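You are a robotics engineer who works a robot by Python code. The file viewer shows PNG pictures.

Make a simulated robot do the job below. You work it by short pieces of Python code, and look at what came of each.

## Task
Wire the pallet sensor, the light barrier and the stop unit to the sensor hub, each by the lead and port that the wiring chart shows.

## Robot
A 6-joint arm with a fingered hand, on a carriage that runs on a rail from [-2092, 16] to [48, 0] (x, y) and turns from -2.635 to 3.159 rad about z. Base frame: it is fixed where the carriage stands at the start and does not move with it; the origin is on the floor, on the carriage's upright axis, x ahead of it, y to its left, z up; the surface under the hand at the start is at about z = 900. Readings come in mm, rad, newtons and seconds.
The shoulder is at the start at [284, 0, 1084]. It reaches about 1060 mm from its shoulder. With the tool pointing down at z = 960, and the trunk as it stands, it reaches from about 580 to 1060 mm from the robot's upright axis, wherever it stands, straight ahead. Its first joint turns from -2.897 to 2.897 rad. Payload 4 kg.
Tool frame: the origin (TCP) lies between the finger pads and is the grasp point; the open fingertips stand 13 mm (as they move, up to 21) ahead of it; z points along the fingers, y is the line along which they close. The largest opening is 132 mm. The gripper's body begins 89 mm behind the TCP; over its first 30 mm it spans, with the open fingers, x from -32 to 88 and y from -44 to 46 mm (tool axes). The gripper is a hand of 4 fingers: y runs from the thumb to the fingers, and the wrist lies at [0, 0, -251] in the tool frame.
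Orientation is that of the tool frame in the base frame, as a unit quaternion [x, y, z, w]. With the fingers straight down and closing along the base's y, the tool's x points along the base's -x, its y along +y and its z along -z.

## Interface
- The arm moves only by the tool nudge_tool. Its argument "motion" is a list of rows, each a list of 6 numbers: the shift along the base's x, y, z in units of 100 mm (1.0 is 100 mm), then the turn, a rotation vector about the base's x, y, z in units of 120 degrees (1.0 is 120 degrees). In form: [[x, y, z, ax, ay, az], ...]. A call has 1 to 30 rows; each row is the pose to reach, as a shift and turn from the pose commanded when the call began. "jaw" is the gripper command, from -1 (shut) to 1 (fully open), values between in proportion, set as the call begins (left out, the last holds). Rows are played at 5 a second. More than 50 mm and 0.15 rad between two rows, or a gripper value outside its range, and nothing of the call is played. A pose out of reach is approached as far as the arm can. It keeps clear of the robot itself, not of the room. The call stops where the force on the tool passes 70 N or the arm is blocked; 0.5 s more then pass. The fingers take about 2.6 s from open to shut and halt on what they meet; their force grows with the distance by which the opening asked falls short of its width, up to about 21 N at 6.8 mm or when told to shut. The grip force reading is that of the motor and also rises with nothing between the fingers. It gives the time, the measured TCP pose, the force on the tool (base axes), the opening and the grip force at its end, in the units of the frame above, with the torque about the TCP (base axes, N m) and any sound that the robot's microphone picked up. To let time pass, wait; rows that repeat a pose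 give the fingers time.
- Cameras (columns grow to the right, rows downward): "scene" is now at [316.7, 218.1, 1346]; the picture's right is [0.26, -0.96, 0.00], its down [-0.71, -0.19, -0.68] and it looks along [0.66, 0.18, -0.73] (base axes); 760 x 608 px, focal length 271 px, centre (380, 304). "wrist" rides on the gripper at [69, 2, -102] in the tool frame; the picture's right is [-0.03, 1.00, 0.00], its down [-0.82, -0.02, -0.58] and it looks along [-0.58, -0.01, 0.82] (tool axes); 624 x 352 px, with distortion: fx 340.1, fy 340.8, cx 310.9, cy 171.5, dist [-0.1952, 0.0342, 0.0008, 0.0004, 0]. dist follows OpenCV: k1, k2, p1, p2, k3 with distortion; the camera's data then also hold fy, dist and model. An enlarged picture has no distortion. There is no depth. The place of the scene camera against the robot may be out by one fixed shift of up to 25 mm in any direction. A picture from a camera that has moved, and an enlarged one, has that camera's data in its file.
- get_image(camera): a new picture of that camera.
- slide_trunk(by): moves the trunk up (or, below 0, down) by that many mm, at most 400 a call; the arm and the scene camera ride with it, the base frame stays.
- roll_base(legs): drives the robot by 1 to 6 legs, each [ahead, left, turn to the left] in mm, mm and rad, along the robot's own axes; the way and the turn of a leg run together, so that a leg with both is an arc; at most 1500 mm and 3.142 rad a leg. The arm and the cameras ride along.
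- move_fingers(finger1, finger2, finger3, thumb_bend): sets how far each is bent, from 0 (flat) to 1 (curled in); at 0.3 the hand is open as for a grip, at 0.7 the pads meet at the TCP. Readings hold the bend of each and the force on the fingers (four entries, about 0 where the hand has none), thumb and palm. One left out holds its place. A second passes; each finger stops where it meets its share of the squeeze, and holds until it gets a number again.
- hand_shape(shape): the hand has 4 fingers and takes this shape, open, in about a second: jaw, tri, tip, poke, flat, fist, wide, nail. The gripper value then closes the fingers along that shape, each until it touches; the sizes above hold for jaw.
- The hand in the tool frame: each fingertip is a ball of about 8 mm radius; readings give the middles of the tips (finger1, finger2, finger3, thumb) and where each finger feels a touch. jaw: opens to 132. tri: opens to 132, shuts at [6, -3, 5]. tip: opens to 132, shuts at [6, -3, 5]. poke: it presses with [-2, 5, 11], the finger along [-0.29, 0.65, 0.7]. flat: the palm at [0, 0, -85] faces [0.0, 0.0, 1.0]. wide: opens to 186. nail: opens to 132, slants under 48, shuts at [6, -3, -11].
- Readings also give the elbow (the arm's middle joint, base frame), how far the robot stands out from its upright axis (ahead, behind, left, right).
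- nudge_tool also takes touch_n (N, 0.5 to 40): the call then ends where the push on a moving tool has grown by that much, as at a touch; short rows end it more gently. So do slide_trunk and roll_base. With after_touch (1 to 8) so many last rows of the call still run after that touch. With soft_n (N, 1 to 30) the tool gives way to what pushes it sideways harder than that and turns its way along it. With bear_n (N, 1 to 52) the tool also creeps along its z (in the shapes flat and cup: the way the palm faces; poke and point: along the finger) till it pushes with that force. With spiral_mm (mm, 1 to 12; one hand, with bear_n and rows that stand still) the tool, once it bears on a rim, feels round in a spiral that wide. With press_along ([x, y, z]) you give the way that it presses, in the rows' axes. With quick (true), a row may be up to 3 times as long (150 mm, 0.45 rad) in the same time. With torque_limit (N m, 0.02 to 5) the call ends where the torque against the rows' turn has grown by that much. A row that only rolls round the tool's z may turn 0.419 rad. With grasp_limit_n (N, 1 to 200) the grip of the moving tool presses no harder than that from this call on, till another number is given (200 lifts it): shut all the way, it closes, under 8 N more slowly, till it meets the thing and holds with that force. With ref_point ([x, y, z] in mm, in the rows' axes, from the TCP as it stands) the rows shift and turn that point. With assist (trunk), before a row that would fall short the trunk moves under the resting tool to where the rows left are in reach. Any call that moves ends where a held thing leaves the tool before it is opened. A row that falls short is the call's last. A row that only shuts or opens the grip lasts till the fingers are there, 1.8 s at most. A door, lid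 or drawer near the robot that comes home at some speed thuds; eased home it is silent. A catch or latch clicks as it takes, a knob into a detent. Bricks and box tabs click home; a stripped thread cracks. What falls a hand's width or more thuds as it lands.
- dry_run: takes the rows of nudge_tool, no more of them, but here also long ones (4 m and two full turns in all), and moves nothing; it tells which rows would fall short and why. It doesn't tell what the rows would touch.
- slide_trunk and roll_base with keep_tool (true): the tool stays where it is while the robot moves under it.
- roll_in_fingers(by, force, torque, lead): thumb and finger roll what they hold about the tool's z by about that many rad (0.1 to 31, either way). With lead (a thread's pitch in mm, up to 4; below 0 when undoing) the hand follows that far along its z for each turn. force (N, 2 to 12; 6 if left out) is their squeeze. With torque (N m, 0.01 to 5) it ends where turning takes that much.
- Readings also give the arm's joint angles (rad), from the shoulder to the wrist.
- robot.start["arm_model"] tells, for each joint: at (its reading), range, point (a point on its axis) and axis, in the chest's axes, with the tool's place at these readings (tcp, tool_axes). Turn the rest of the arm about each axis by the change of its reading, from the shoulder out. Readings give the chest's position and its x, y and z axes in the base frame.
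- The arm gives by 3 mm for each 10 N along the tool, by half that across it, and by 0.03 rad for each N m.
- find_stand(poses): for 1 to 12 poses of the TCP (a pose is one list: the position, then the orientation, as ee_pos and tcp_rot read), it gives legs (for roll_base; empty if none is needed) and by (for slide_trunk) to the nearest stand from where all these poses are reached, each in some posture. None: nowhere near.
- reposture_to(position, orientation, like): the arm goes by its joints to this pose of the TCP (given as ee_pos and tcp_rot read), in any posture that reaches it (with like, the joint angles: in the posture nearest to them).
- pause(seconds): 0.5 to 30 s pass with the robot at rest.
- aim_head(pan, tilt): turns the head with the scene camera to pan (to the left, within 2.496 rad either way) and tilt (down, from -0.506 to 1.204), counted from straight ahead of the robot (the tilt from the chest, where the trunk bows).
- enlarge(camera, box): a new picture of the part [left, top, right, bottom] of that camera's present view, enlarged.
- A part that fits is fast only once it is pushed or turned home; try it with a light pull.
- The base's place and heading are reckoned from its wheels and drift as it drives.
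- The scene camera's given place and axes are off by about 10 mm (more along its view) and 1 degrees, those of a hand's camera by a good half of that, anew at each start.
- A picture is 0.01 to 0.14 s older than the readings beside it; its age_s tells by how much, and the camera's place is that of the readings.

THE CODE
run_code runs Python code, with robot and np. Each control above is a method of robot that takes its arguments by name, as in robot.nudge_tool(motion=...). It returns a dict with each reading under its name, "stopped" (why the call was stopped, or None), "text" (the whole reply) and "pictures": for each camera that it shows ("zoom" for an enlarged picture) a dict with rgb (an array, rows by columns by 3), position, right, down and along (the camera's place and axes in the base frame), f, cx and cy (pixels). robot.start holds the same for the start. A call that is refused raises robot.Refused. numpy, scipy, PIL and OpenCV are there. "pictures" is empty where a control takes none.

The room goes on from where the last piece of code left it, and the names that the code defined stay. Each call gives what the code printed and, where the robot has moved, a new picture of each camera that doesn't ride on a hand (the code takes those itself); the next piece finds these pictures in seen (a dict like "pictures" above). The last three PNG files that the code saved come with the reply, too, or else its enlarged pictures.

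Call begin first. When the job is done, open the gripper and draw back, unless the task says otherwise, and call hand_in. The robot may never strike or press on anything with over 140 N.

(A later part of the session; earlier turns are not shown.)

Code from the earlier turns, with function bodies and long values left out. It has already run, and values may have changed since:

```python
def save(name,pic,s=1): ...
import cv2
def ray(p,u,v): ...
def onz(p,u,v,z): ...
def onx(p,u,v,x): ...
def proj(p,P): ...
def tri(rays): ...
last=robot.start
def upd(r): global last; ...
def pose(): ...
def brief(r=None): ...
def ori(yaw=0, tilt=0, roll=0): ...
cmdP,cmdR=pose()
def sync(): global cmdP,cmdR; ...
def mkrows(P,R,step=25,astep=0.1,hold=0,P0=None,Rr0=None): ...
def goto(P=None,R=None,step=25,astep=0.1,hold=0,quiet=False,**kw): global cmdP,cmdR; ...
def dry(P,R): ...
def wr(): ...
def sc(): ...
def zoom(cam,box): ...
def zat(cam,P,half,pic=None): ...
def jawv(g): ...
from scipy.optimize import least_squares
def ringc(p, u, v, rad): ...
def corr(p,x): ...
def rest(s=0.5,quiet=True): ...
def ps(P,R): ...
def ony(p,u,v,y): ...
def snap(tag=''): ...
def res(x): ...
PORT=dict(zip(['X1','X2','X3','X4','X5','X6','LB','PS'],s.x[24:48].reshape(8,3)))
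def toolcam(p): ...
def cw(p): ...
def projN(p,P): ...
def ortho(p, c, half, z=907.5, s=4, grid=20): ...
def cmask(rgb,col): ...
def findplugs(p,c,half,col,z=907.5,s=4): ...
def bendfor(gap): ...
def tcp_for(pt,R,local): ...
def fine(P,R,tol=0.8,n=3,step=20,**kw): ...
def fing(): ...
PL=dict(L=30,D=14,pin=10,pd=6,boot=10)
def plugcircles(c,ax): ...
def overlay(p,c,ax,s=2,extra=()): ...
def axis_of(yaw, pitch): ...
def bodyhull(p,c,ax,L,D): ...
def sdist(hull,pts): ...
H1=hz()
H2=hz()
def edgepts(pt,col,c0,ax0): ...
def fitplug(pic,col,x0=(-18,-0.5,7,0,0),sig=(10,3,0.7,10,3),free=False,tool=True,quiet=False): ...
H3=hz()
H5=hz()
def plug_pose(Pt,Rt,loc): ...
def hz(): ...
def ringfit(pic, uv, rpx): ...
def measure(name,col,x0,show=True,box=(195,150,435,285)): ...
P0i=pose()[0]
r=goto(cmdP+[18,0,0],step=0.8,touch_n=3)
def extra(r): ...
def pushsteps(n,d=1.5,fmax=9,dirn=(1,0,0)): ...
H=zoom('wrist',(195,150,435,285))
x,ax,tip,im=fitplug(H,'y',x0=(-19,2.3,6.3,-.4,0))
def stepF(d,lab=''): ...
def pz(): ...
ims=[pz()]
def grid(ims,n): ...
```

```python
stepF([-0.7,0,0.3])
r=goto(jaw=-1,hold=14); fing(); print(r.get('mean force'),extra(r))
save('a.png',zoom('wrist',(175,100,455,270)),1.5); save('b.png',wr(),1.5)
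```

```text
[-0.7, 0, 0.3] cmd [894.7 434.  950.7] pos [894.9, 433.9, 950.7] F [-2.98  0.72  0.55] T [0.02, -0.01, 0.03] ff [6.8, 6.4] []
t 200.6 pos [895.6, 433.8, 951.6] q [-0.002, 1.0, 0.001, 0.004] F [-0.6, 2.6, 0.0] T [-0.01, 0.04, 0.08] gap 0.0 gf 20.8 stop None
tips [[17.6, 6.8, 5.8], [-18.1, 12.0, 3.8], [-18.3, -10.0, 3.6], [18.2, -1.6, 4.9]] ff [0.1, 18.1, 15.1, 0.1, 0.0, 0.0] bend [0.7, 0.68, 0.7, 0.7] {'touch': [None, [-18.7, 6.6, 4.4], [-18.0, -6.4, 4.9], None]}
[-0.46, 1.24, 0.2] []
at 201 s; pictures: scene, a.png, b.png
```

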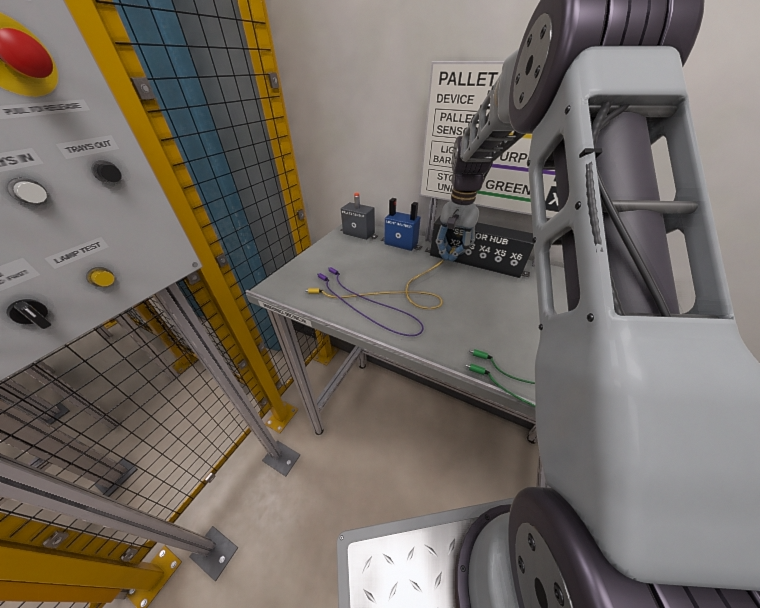

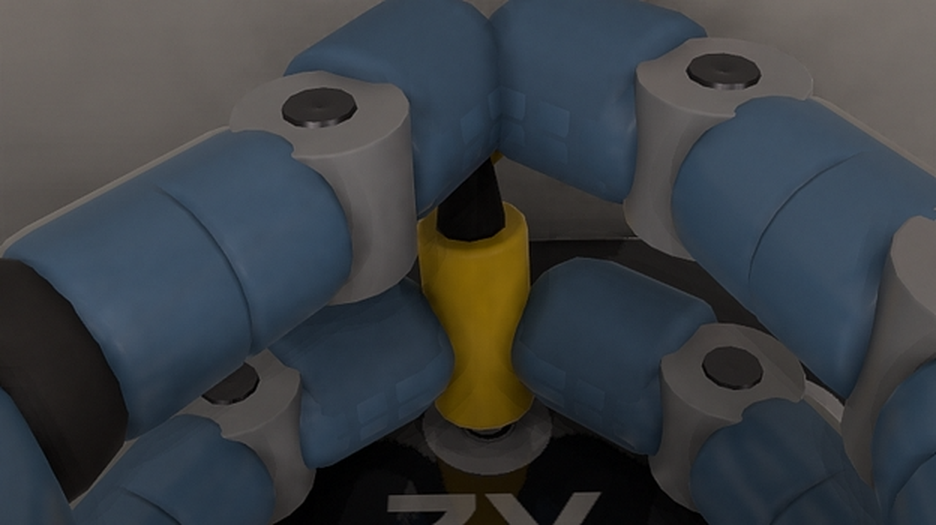

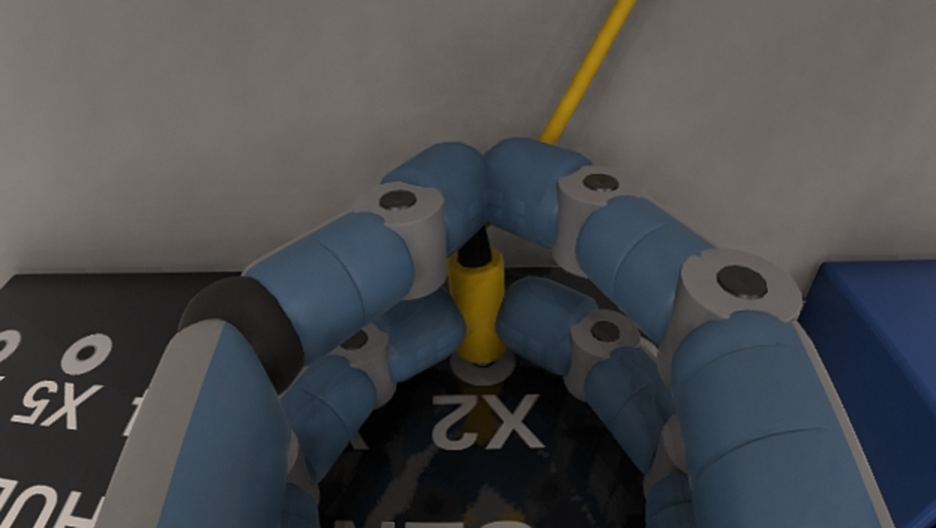

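```python
stepF([0,1.3,0])
pushsteps(10,d=1.5,fmax=18)
save('a.png',zoom('wrist',(225,140,405,250)),1.5)
```

```text
[0, 1.3, 0] cmd [894.7 435.3 950.7] pos [894.3, 434.7, 951.2] F [0.55 0.12 0.16] T [-0.03, -0.01, 0.0] ff [17.4, 17.1] []
0 cmd [896.2 435.3 950.7] pos [894.7, 434.8, 951.2] F [-3.46 -0.31  0.09] ff [18.1, 17.3] []
1 cmd [897.7 435.3 950.7] pos [896.7, 434.8, 951.7] F [-6.23 -0.4   0.55] ff [17.9, 17.7] []
2 cmd [899.2 435.3 950.7] pos [897.0, 435.4, 951.6] F [-9.53 -0.51  0.27] ff [18.0, 17.9] []
3 cmd [900.7 435.3 950.7] pos [898.3, 435.2, 951.9] F [-12.35  -0.67   0.84] ff [17.8, 18.3] []
4 cmd [902.2 435.3 950.7] pos [900.2, 435.2, 951.1] F [-9.78  0.45  0.83] ff [18.4, 17.3] []
5 cmd [903.7 435.3 950.7] pos [901.5, 435.1, 951.8] F [-10.12  -0.69   1.94] ff [18.1, 18.5] ['heard: snap']
6 cmd [905.2 435.3 950.7] pos [902.0, 436.3, 953.6] F [-12.92  -1.04   1.56] ff [17.6, 18.6] []
7 cmd [906.7 435.3 950.7] pos [902.5, 436.6, 953.7] F [-16.46  -1.34   3.19] ff [18.2, 19.1] []
8 cmd [908.2 435.3 950.7] pos [902.6, 436.3, 952.3] F [-18.97  -0.69   3.56] ff [18.2, 19.6] []
at 210 s; pictures: scene, a.png
```

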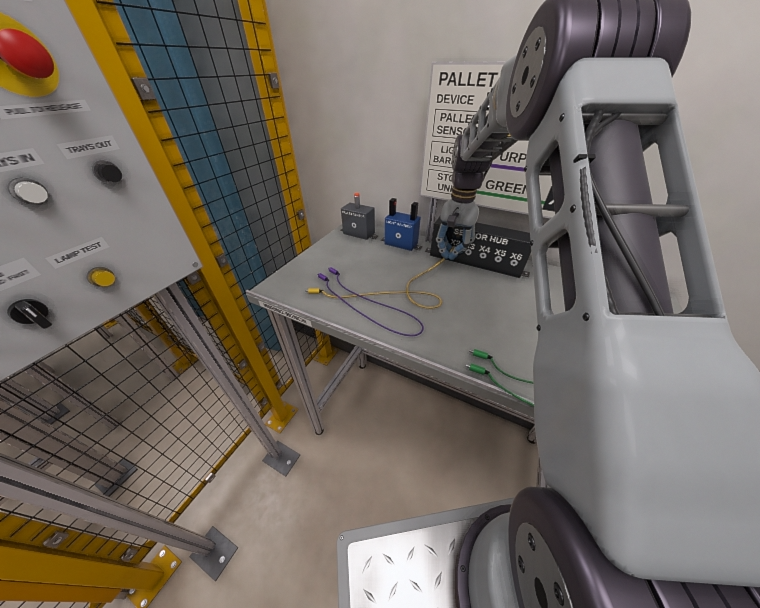

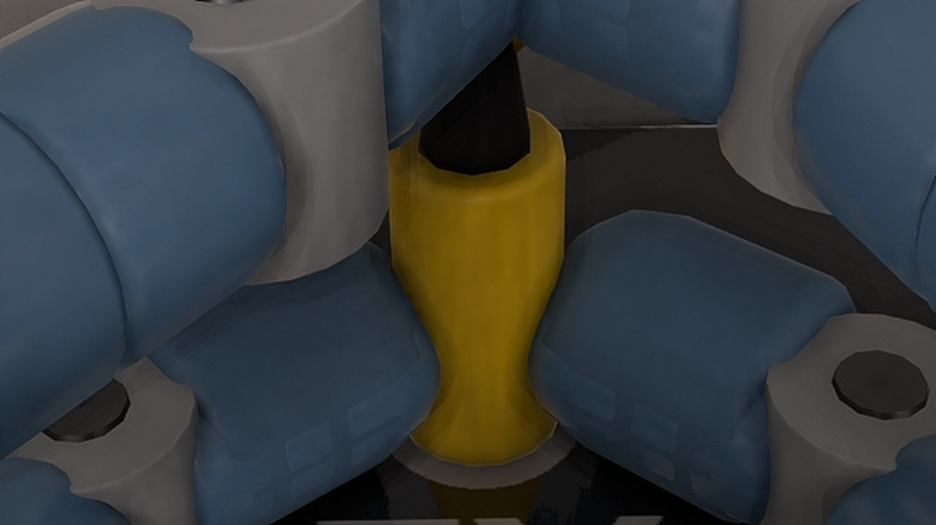

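```python
stepF([-6,0,0.8]); F=stepF([-1.5,0,0])
for i in range(3):
    if F[0]>2.5: break
    F=stepF([-1,0,0])
stepF([1.2,0,0])
goto(jaw=jawv(26),hold=8); fing()
a=zoom('wrist',(205,120,425,260))
goto(cmdP+[-4,0,35],step=6,hold=1)
goto(cmdP+[-40,0,25],ori(0,10),step=15,hold=1,jaw=0.2)
rest(0.5); b=zat('wrist',PORT['X2']-[15,0,0],100)
save('a.png',grid([a['rgb'],b['rgb']],1),1.3)
```

```text
[-6, 0, 0.8] cmd [902.2 435.3 951.5] pos [902.1, 435.5, 953.2] F [-4.54  0.   -0.3 ] T [0.02, 0.03, 0.01] ff [16.7, 16.9] []
 [-1.5, 0, 0] cmd [900.7 435.3 951.5] pos [901.9, 435.5, 952.9] F [-1.43 -0.26  1.27] T [0.02, 0.04, -0.05] ff [17.5, 17.4] []
 [-1, 0, 0] cmd [899.7 435.3 951.5] pos [902.1, 435.7, 952.3] F [1.94 1.17 0.22] T [-0.01, -0.01, 0.05] ff [17.4, 16.2] []
 [-1, 0, 0] cmd [898.7 435.3 951.5] pos [901.6, 435.6, 952.2] F [ 5.46  0.85 -0.6 ] T [0.02, 0.0, -0.01] ff [16.8, 16.1] []
 [1.2, 0, 0] cmd [899.9 435.3 951.5] pos [901.7, 435.5, 952.1] F [ 4.2   1.46 -0.37] T [0.02, 0.02, 0.03] ff [17.3, 15.9] []
t 219.1 pos [901.7, 435.5, 952.2] q [-0.001, 1.0, 0.0, 0.004] F [-0.1, -0.2, -1.2] T [-0.04, -0.01, -0.02] gap 26.1 gf 0.1 stop None
tips [[18.0, 21.0, 5.9], [-18.9, 22.4, 4.4], [-18.3, -21.6, 6.0], [18.4, -21.2, 4.7]] ff [0.0, 0.0, 0.0, 0.1, 0.0, 0.1] bend [0.62, 0.62, 0.62, 0.62] {}
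t 220.7 pos [896.1, 434.9, 988.5] q [-0.001, 1.0, 0.0, 0.004] F [0.1, -1.2, -0.6] T [-0.03, 0.02, 0.02] gap 26.1 gf 0.0 stop None
t 222.2 pos [857.0, 435.6, 1011.8] q [0.001, 0.996, -0.001, 0.085] F [-0.6, 0.9, 0.8] T [-0.01, 0.0, -0.01] gap 78.9 gf 0.1 stop None
at 223 s; pictures: scene, a.png
```

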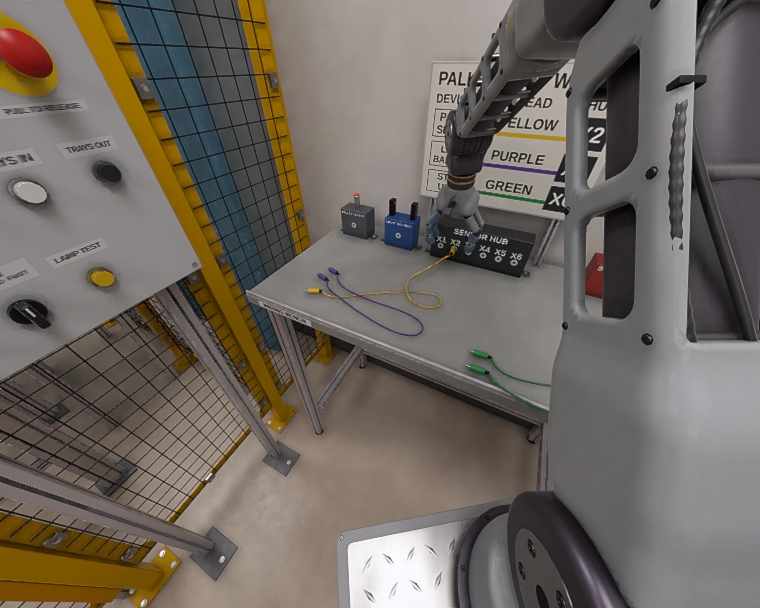

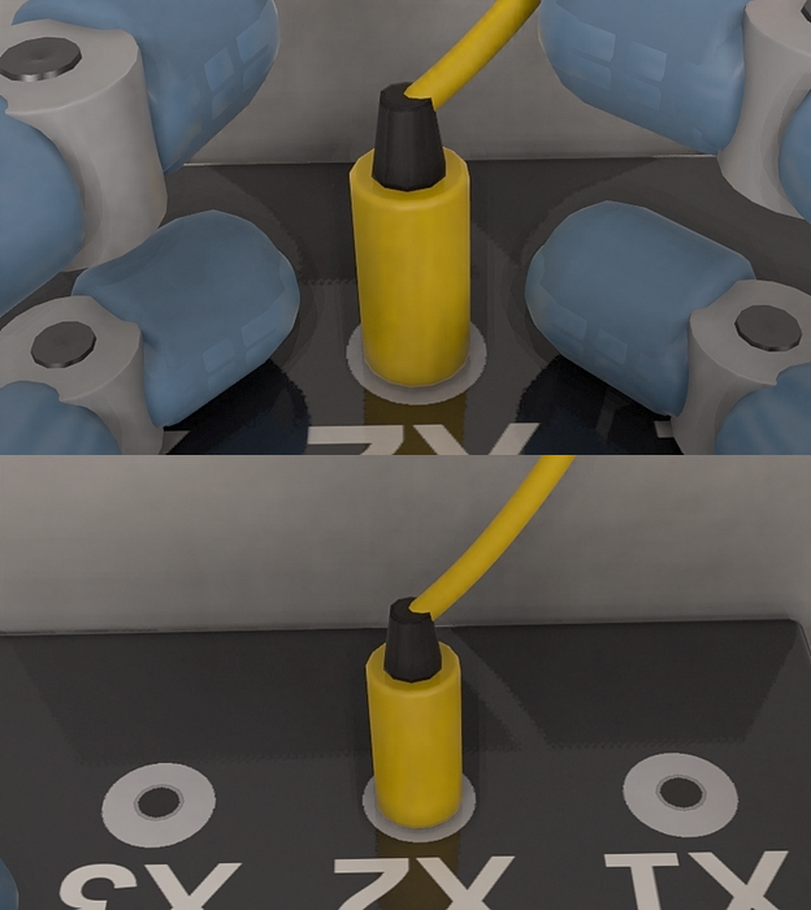

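```python
save('c.png',zoom('scene',(290,215,480,367)))
goto([740,560,1030],ori(50,0),quiet=True)
Rg=ori(114.4)
goto(tcp_for([618,722,955],Rg,[-18,0,5]),Rg,hold=2,jaw=jawv(23))
upd(robot.move_fingers(finger1=0.1,thumb_bend=0.1)); rest(1.0)
def locate(col,guess,yawg,show=True):
    # plug lying on the table: fit in the tool frame (tool upright), return base centre and heading
    rest(0.5); P,R=pose(); W=cw(wr()); g=np.array([guess[0],guess[1],908.0])
    u,v=proj(W,g); half=100; hh=half*352/624; u=min(max(u,half),624-half); v=min(max(v,hh),352-hh)
    Z=zoom('wrist',[u-half,v-hh,u+half,v+hh]); gl=R.inv().apply(g-P)
    a=R.inv().apply([np.cos(np.radians(yawg)),np.sin(np.radians(yawg)),0]); yl=np.degrees(np.arctan2(a[1],-a[0])); pl=np.degrees(np.arcsin(a[2]))
    x,ax,tip,im=fitplug(Z,col,x0=(*gl,yl,pl),sig=(10,10,0.01,20,0.01))
    c=P+R.apply(x[:3]); a=R.apply(ax); yaw=np.degrees(np.arctan2(a[1],a[0])); print('plug at',c,'heading',yaw)
    if show: save('a.png',im)
    return c,yaw
c,yaw=locate('y',[618,722],114.4); save('b.png',wr(),1.5)
```

```text
t 227.7 pos [624.8, 704.5, 960.8] q [0.84, -0.543, 0.004, 0.003] F [-0.2, -0.2, -0.5] T [0.0, -0.02, -0.04] gap 22.6 gf 0.0 stop None
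fit [-18.51  -0.07  52.51   2.03  -0.57] rms px 0.93 tip [-41.64   0.75  52.28]
plug at [617.66 720.82 908.01] heading 116.20994132598778
at 230 s; pictures: scene, c.png, a.png, b.png
```

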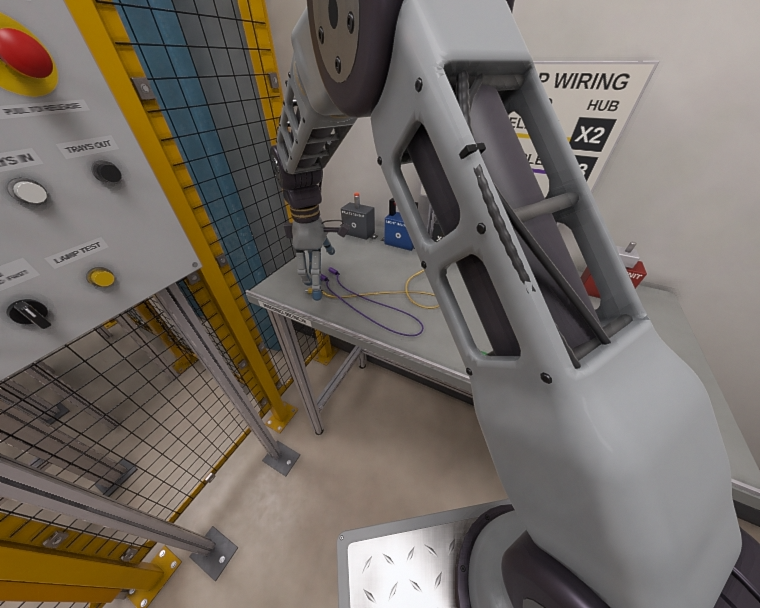

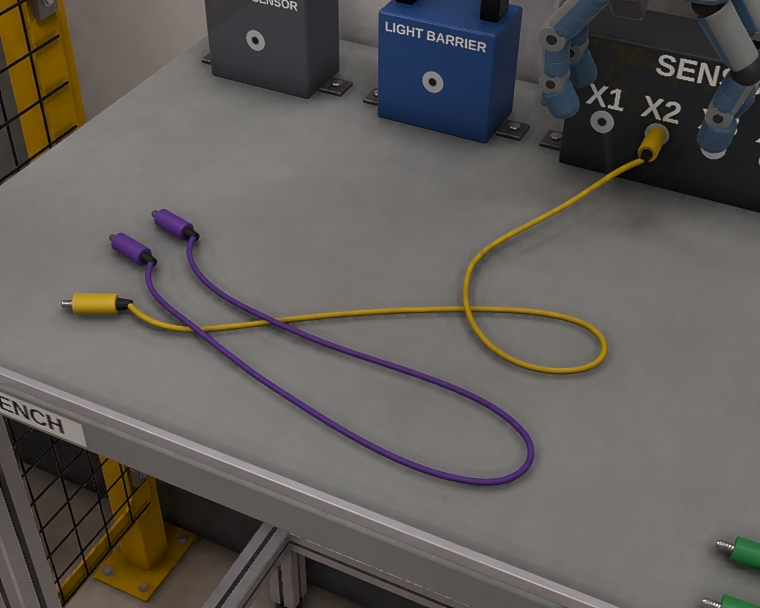

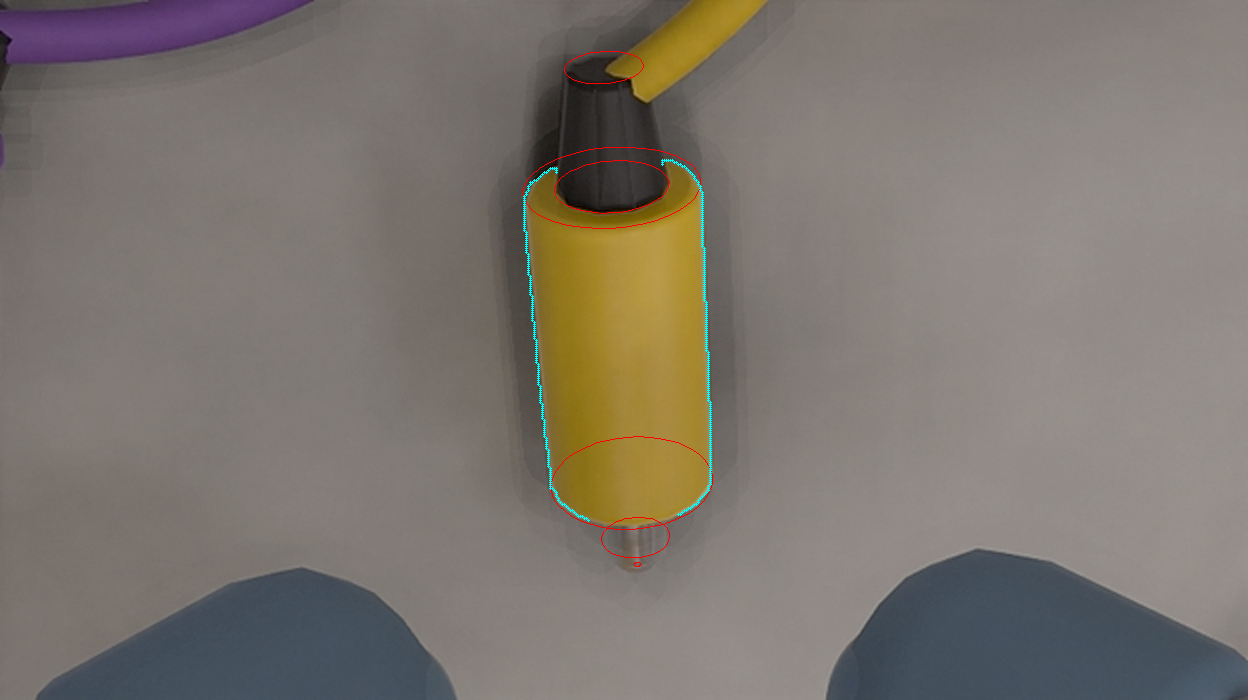

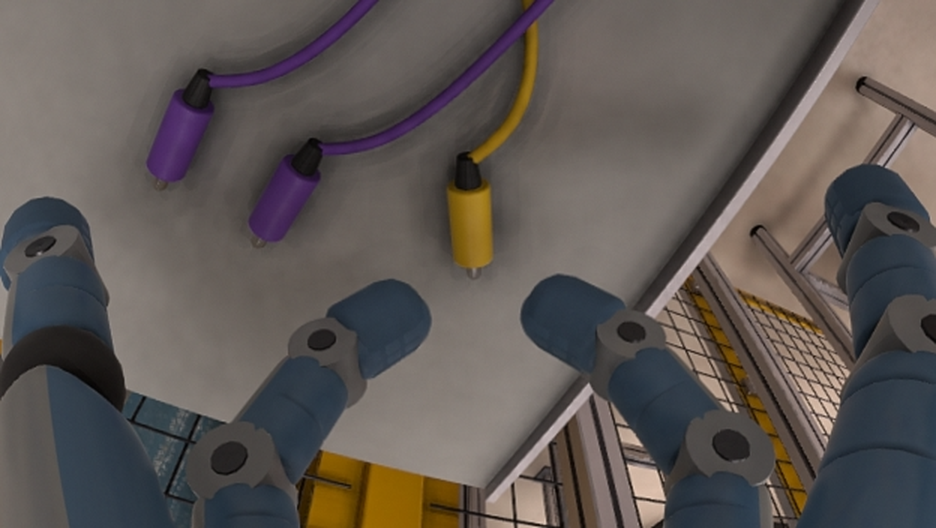

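```python
def pick(col,c,yaw,xl=-20,rear=0.0,gap=23):
    Rg=ori(yaw)
    upd(robot.move_fingers(finger1=rear,thumb_bend=rear,finger2=bendfor(gap),finger3=bendfor(gap)))
    fine(tcp_for([c[0],c[1],916],Rg,[xl,0,7]),Rg,step=10)
    rest(0.5); P,R=pose()
    x,ax,tip,im=fitplug(hz(),col,x0=(xl,0,P[2]-908,0,0),sig=(10,10,0.01,20,0.01))
    d=R.apply([x[0]-xl,x[1],0]); d[2]=0
    if np.linalg.norm(d)>0.8 and np.linalg.norm(d)<6: goto(cmdP+d,hold=2,quiet=True)
    r=goto(cmdP+[0,0,-14],step=1,touch_n=2.5)
    x,ax,tip,im=fitplug(hz(),col,x0=(xl,0,7,0,0),sig=(10,10,0.01,20,0.01)); save('a.png',im)
    return x
x=pick('y',c,yaw); fing()
```

```text
t 234.8 pos [627.2, 702.0, 923.8] q [0.848, -0.531, 0.001, 0.003] F [0.5, 0.4, 1.3] T [0.05, 0.02, 0.01] gap 190.3 gf 0.1 stop None
fit [-21.02   0.05  15.8    0.19  -0.  ] rms px 1.2 tip [-44.17   0.12  15.8 ]
t 238.8 pos [626.1, 702.5, 913.9] q [0.848, -0.531, 0.0, 0.002] F [0.1, 0.0, 0.9] T [0.02, -0.05, 0.0] gap 190.3 gf 0.4 stop stopped in row 11: the force on the tool changed by as much as was asked; the commanded pose now lies on the row's line, as far along as the tool got
fit [-20.09  -0.51   7.     0.25  -0.  ] rms px 0.99 tip [-43.24  -0.41   7.  ]
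tips [[17.7, 103.6, -13.0], [-18.4, 20.4, 5.6], [-18.5, -19.3, 5.0], [18.4, -101.8, -12.6]] ff [0.0, 0.2, 0.3, 0.0, 0.0, 0.0] bend [0.01, 0.63, 0.63, 0.2] {'touch': [None, None, [-19.9, -18.1, 14.1], None]}
at 239 s; pictures: scene, a.png
```

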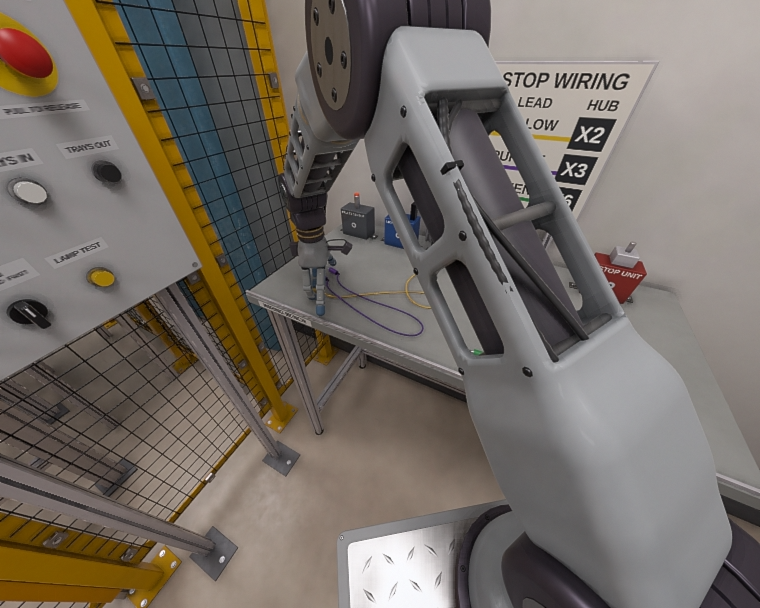

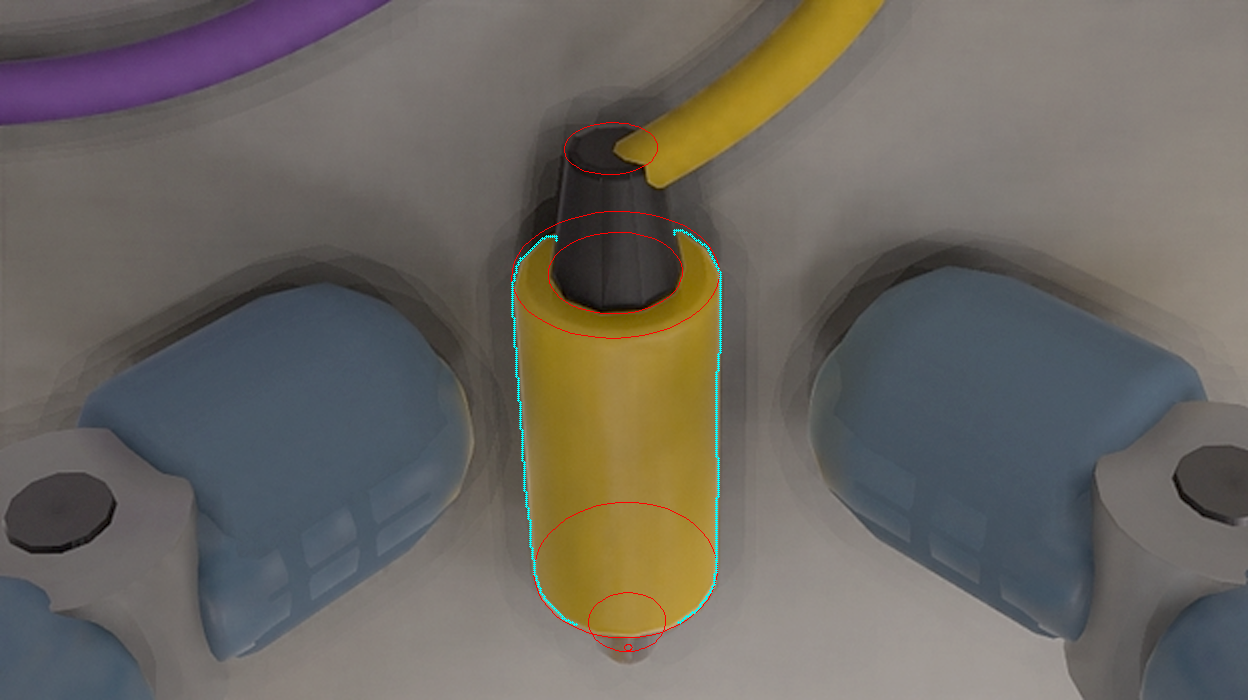

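```python
def grip_lift(col,h=25):
    upd(robot.move_fingers(finger2=0.72,finger3=0.72)); rest(0.5); fing()
    goto(cmdP+[0,0,h],step=5,hold=1); fing()
    x,ax,tip,im1=fitplug(hz(),col,x0=(-20,0,6.5,0,0))
    goto(jaw=-1,hold=14); fing()
    x,ax,tip,im2=fitplug(hz(),col,x0=(-20,0,6.5,0,0))
    save('a.png',np.vstack([im1,im2]),0.7); return x
x=grip_lift('y')
```

```text
tips [[17.7, 103.6, -13.0], [-18.0, 10.8, 5.9], [-17.7, -13.8, 6.1], [18.3, -102.8, -13.7]] ff [0.1, 5.1, 6.5, 0.1, 0.0, 0.1] bend [0.01, 0.68, 0.66, 0.23] {'touch': [None, [-17.8, 4.7, 7.0], [-17.8, -8.9, 9.2], None]}
t 241.9 pos [626.5, 703.3, 939.3] q [0.848, -0.53, 0.001, 0.002] F [-0.9, -0.6, 0.9] T [0.0, 0.02, 0.03] gap 191.4 gf 5.3 stop None
tips [[17.7, 103.6, -13.0], [-18.0, 10.8, 5.9], [-17.7, -13.8, 6.1], [18.3, -102.8, -13.7]] ff [0.0, 4.8, 4.7, 0.2, 0.0, 0.0] bend [0.01, 0.68, 0.66, 0.23] {'touch': [None, [-18.3, 5.0, 7.2], [-17.7, -8.2, 7.1], None]}
fit [-20.47  -0.74   8.99   0.24  -2.13] rms px 0.73 tip [-43.6   -0.64   8.13]
t 249.0 pos [626.4, 703.2, 939.2] q [0.848, -0.53, 0.001, 0.002] F [1.0, 0.0, -0.7] T [0.02, 0.02, 0.0] gap 0.0 gf 21.1 stop None
tips [[17.8, 7.0, 6.1], [-18.3, 10.7, 6.7], [-17.6, -11.8, 5.2], [17.9, -2.8, 5.7]] ff [0.0, 18.1, 18.5, 0.1, 0.0, 0.0] bend [0.7, 0.68, 0.68, 0.7] {'touch': [None, [-19.2, 5.5, 7.1], [-19.9, -7.2, 7.0], None]}
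fit [-21.47   0.01  10.25   0.18  -8.35] rms px 1.11 tip [-44.37   0.08   6.89]
at 249 s; pictures: scene, a.png
```

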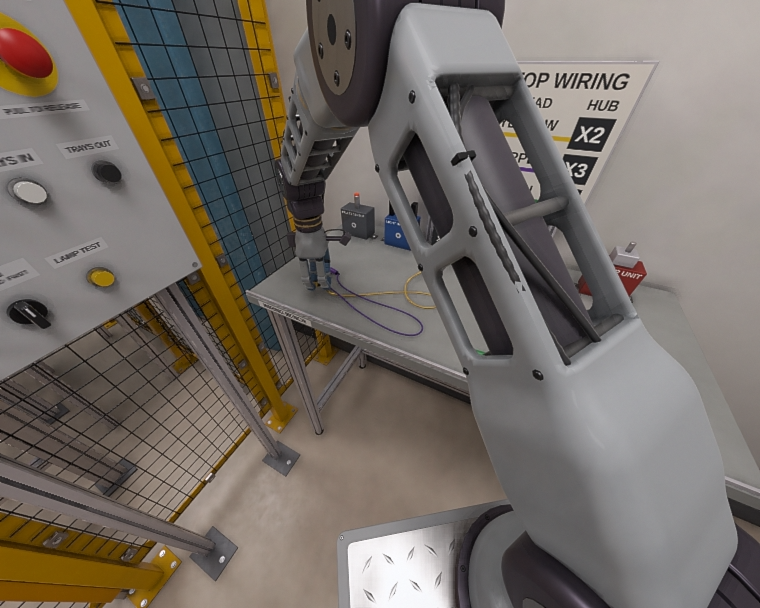

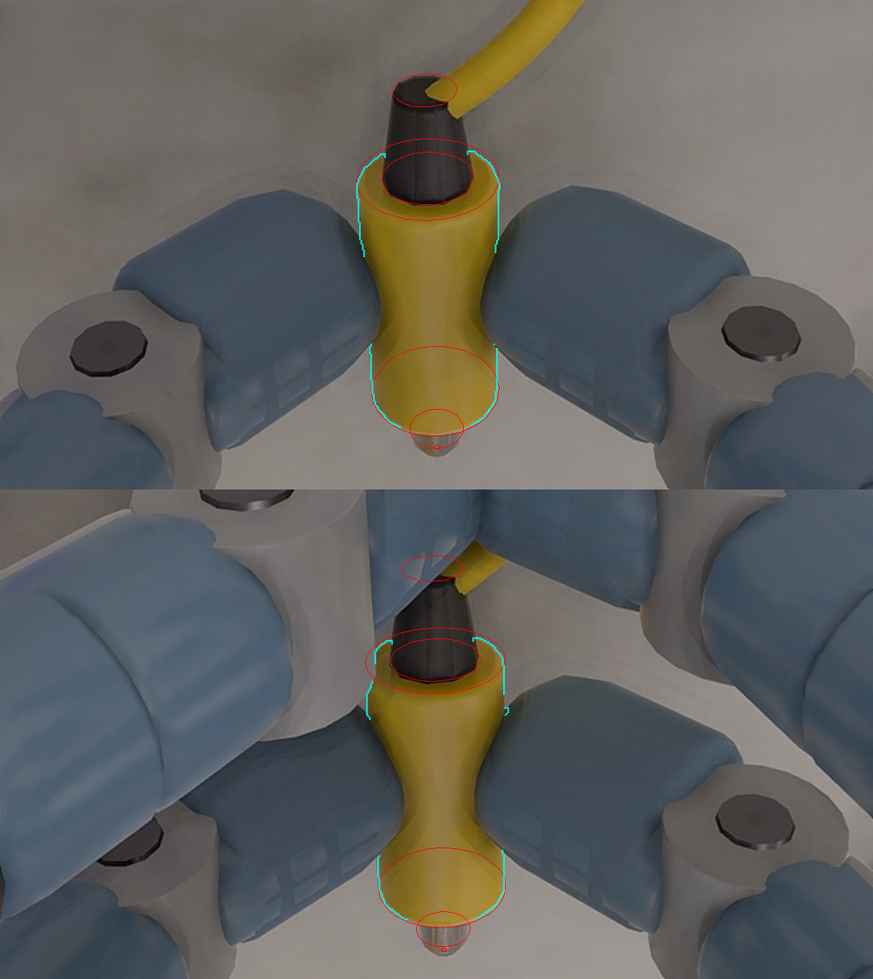

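```python
ims=[]
for P,R in [([650,780,945],ori(80,5)),([720,810,950],ori(40,15,15)),([790,800,960],ori(10,10,35))]:
    print(dry(P,R).split('\n')[0]); r=goto(P,R,step=12,astep=0.08,touch_n=4); ims.append(zoom('scene',(290,200,450,328))['rgb'])
    if r['stopped']: break
save('a.png',grid(ims,2)); fing()
```

```text
every row is in reach
t 254.9 pos [649.8, 780.7, 945.4] q [-0.644, 0.764, 0.025, 0.036] F [-0.3, 0.1, -0.1] T [0.0, 0.02, -0.01] gap 0.0 gf 20.5 stop None
every row is in reach
t 258.8 pos [718.4, 811.4, 951.3] q [-0.323, 0.929, 0.164, 0.077] F [0.2, 0.7, 0.5] T [0.0, -0.01, 0.04] gap 0.0 gf 20.8 stop None
every row is in reach
t 262.2 pos [790.2, 801.2, 959.5] q [-0.058, 0.95, 0.303, 0.058] F [0.0, 0.5, -0.4] T [-0.01, 0.02, -0.01] gap 0.0 gf 21.0 stop None
tips [[17.8, 7.0, 6.1], [-18.3, 10.7, 6.7], [-18.1, -11.9, 5.8], [17.9, -2.8, 5.7]] ff [0.0, 18.1, 18.3, 0.0, 0.0, 0.0] bend [0.7, 0.69, 0.68, 0.7] {'touch': [None, [-18.6, 5.6, 6.7], [-19.2, -7.3, 7.3], None]}
at 262 s; pictures: scene, a.png
```

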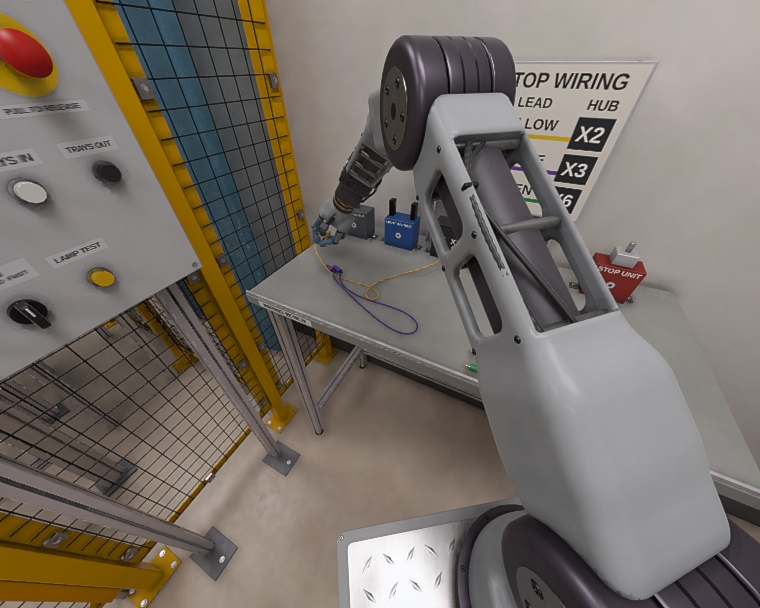

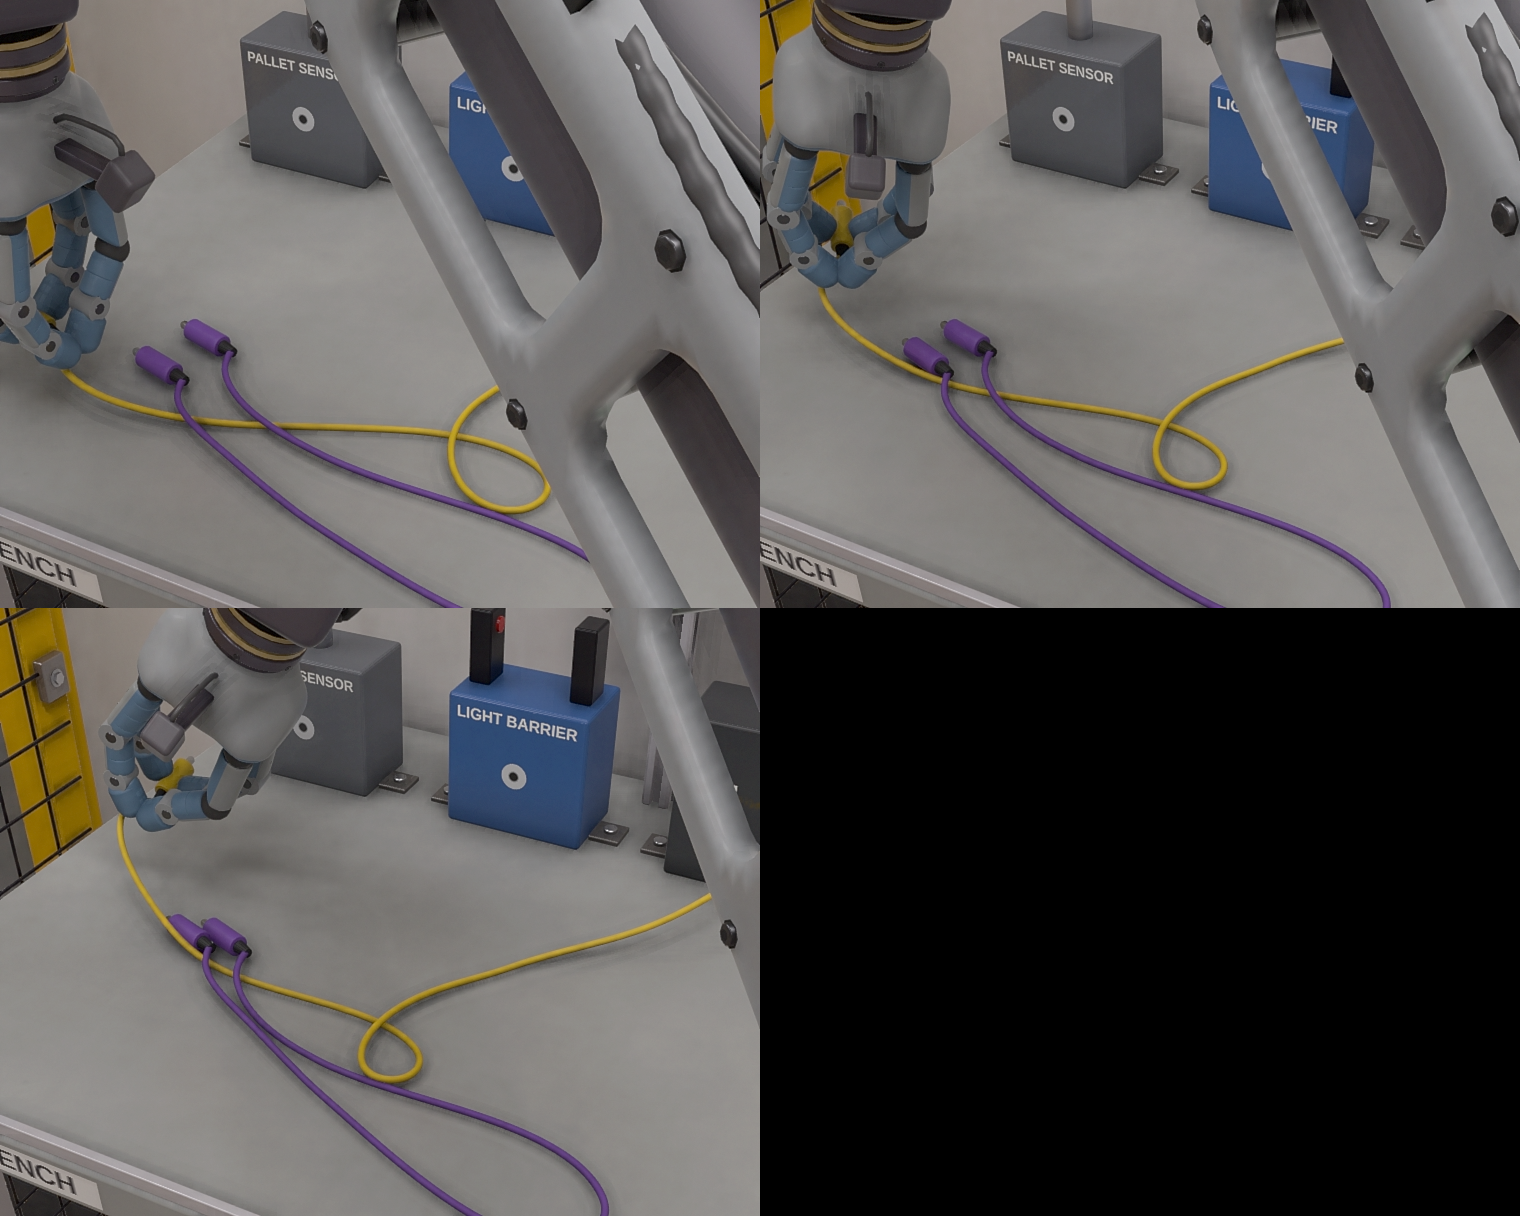

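```python
from scipy.ndimage import map_coordinates
def linefit(pic,col,z=7.5,y=0.0,yaw=0.0,verbose=True):
    # along the plug's top line: boot->colour and colour->pin transitions give x and pitch at a given z
    pt=toolcam(pic); m=cmask(pic['rgb'],col); hsv=cv2.cvtColor(pic['rgb'],cv2.COLOR_RGB2HSV).astype(float)
    chroma=(pic['rgb'].max(2).astype(float)-pic['rgb'].min(2))*m
    a=proj(pt,[-20,y,z-7]); b=proj(pt,[-30,y,z-7]); t=(b-a)/np.linalg.norm(b-a); nn=np.array([-t[1],t[0]])
    s=np.arange(-150,150,0.25); prof=np.mean([map_coordinates(chroma,[(a[1]+s*t[1]+k*nn[1]),(a[0]+s*t[0]+k*nn[0])],order=1) for k in (-4,-2,0,2,4)],0)
    i0=len(s)//2-80; ref=np.median(prof[i0-60:i0+60]); i=i0
    while prof[i]>0.3*ref: i-=1
    j=i0
    while prof[j]>0.45*ref: j+=1
    s1,s2=s[i],s[j]
    def f(x):
        ax=axis_of(yaw,x[1]); up=np.cross(ax,[0,1,0]); up*=-np.sign(up[2]); c=np.array([x[0],y,z])
        p1=proj(pt,c-ax*PL['L']/2+up*4.4); p2=proj(pt,c+ax*PL['L']/2+up*6.8)
        return [(p1-a)@t-s1,(p2-a)@t-s2]
    x=least_squares(f,[-20,0]).x; ax=axis_of(yaw,x[1]); c=np.array([x[0],y,z])
    if verbose: print('linefit centre',c,'pitch',round(x[1],2),'tip',c+ax*(PL['L']/2+9))
    return c,ax,x[1]
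print('on table:'); linefit(H2,'y',7,0); linefit(H3,'y',7,0.7); linefit(H1,'y',7,-.4); linefit(H5,'y',6.5,2.5)
Ri=ori(0,0,42)
print(dry(PORT['PS']-[25,0,0],Ri).split('\n')[0])
goto(tcp_for(PORT['PS']-[45,0,-5],Ri,[-44,0,7]),Ri,step=12,astep=0.08,touch_n=4); rest(0.5,False); fing()
H=hz()
for z in (7,8,9): c,ax,pitch=linefit(H,'y',z,0)
c,ax,pitch=linefit(H,'y',8,0); save('a.png',overlay(toolcam(H),c,ax)); save('b.png',wr(),1.5); save('c.png',zoom('scene',(290,200,450,328)))
```

```text
on table:
linefit centre [-13.77   0.     7.  ] pitch -0.13 tip [-36.92   0.     6.95]
linefit centre [-18.91   0.7    7.  ] pitch -0.73 tip [-42.06   0.7    6.71]
linefit centre [-13.31  -0.4    7.  ] pitch -0.5 tip [-36.46  -0.4    6.8 ]
linefit centre [-19.    2.5   6.5] pitch 0.28 tip [-42.15   2.5    6.61]
every row is in reach
t 267.2 pos [841.9, 779.4, 957.1] q [-0.002, 0.934, 0.357, 0.0] F [0.0, -0.3, 0.8] T [0.0, -0.03, -0.01] gap 0.0 gf 20.7 stop None
t 267.8 pos [841.9, 779.4, 957.2] q [-0.001, 0.934, 0.357, 0.0] F [-0.4, -1.1, -0.2] T [0.0, 0.02, 0.0] gap 0.0 gf 21.1 stop None
tips [[17.8, 7.0, 6.1], [-18.3, 10.7, 6.7], [-18.1, -11.9, 5.8], [17.9, -2.8, 5.7]] ff [0.0, 18.0, 17.7, 0.1, 0.0, 0.0] bend [0.7, 0.69, 0.68, 0.7] {'touch': [None, [-19.4, 6.2, 6.8], [-18.3, -7.0, 6.1], None]}
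linefit centre [-17.71   0.     7.  ] pitch -3.8 tip [-40.81   0.     5.47]
linefit centre [-18.7   0.    8. ] pitch -4.58 tip [-41.77   0.     6.15]
linefit centre [-19.72   0.     9.  ] pitch -5.64 tip [-42.75   0.     6.72]
linefit centre [-18.7   0.    8. ] pitch -4.58 tip [-41.77   0.     6.15]
at 269 s; pictures: scene, a.png, b.png, c.png
```

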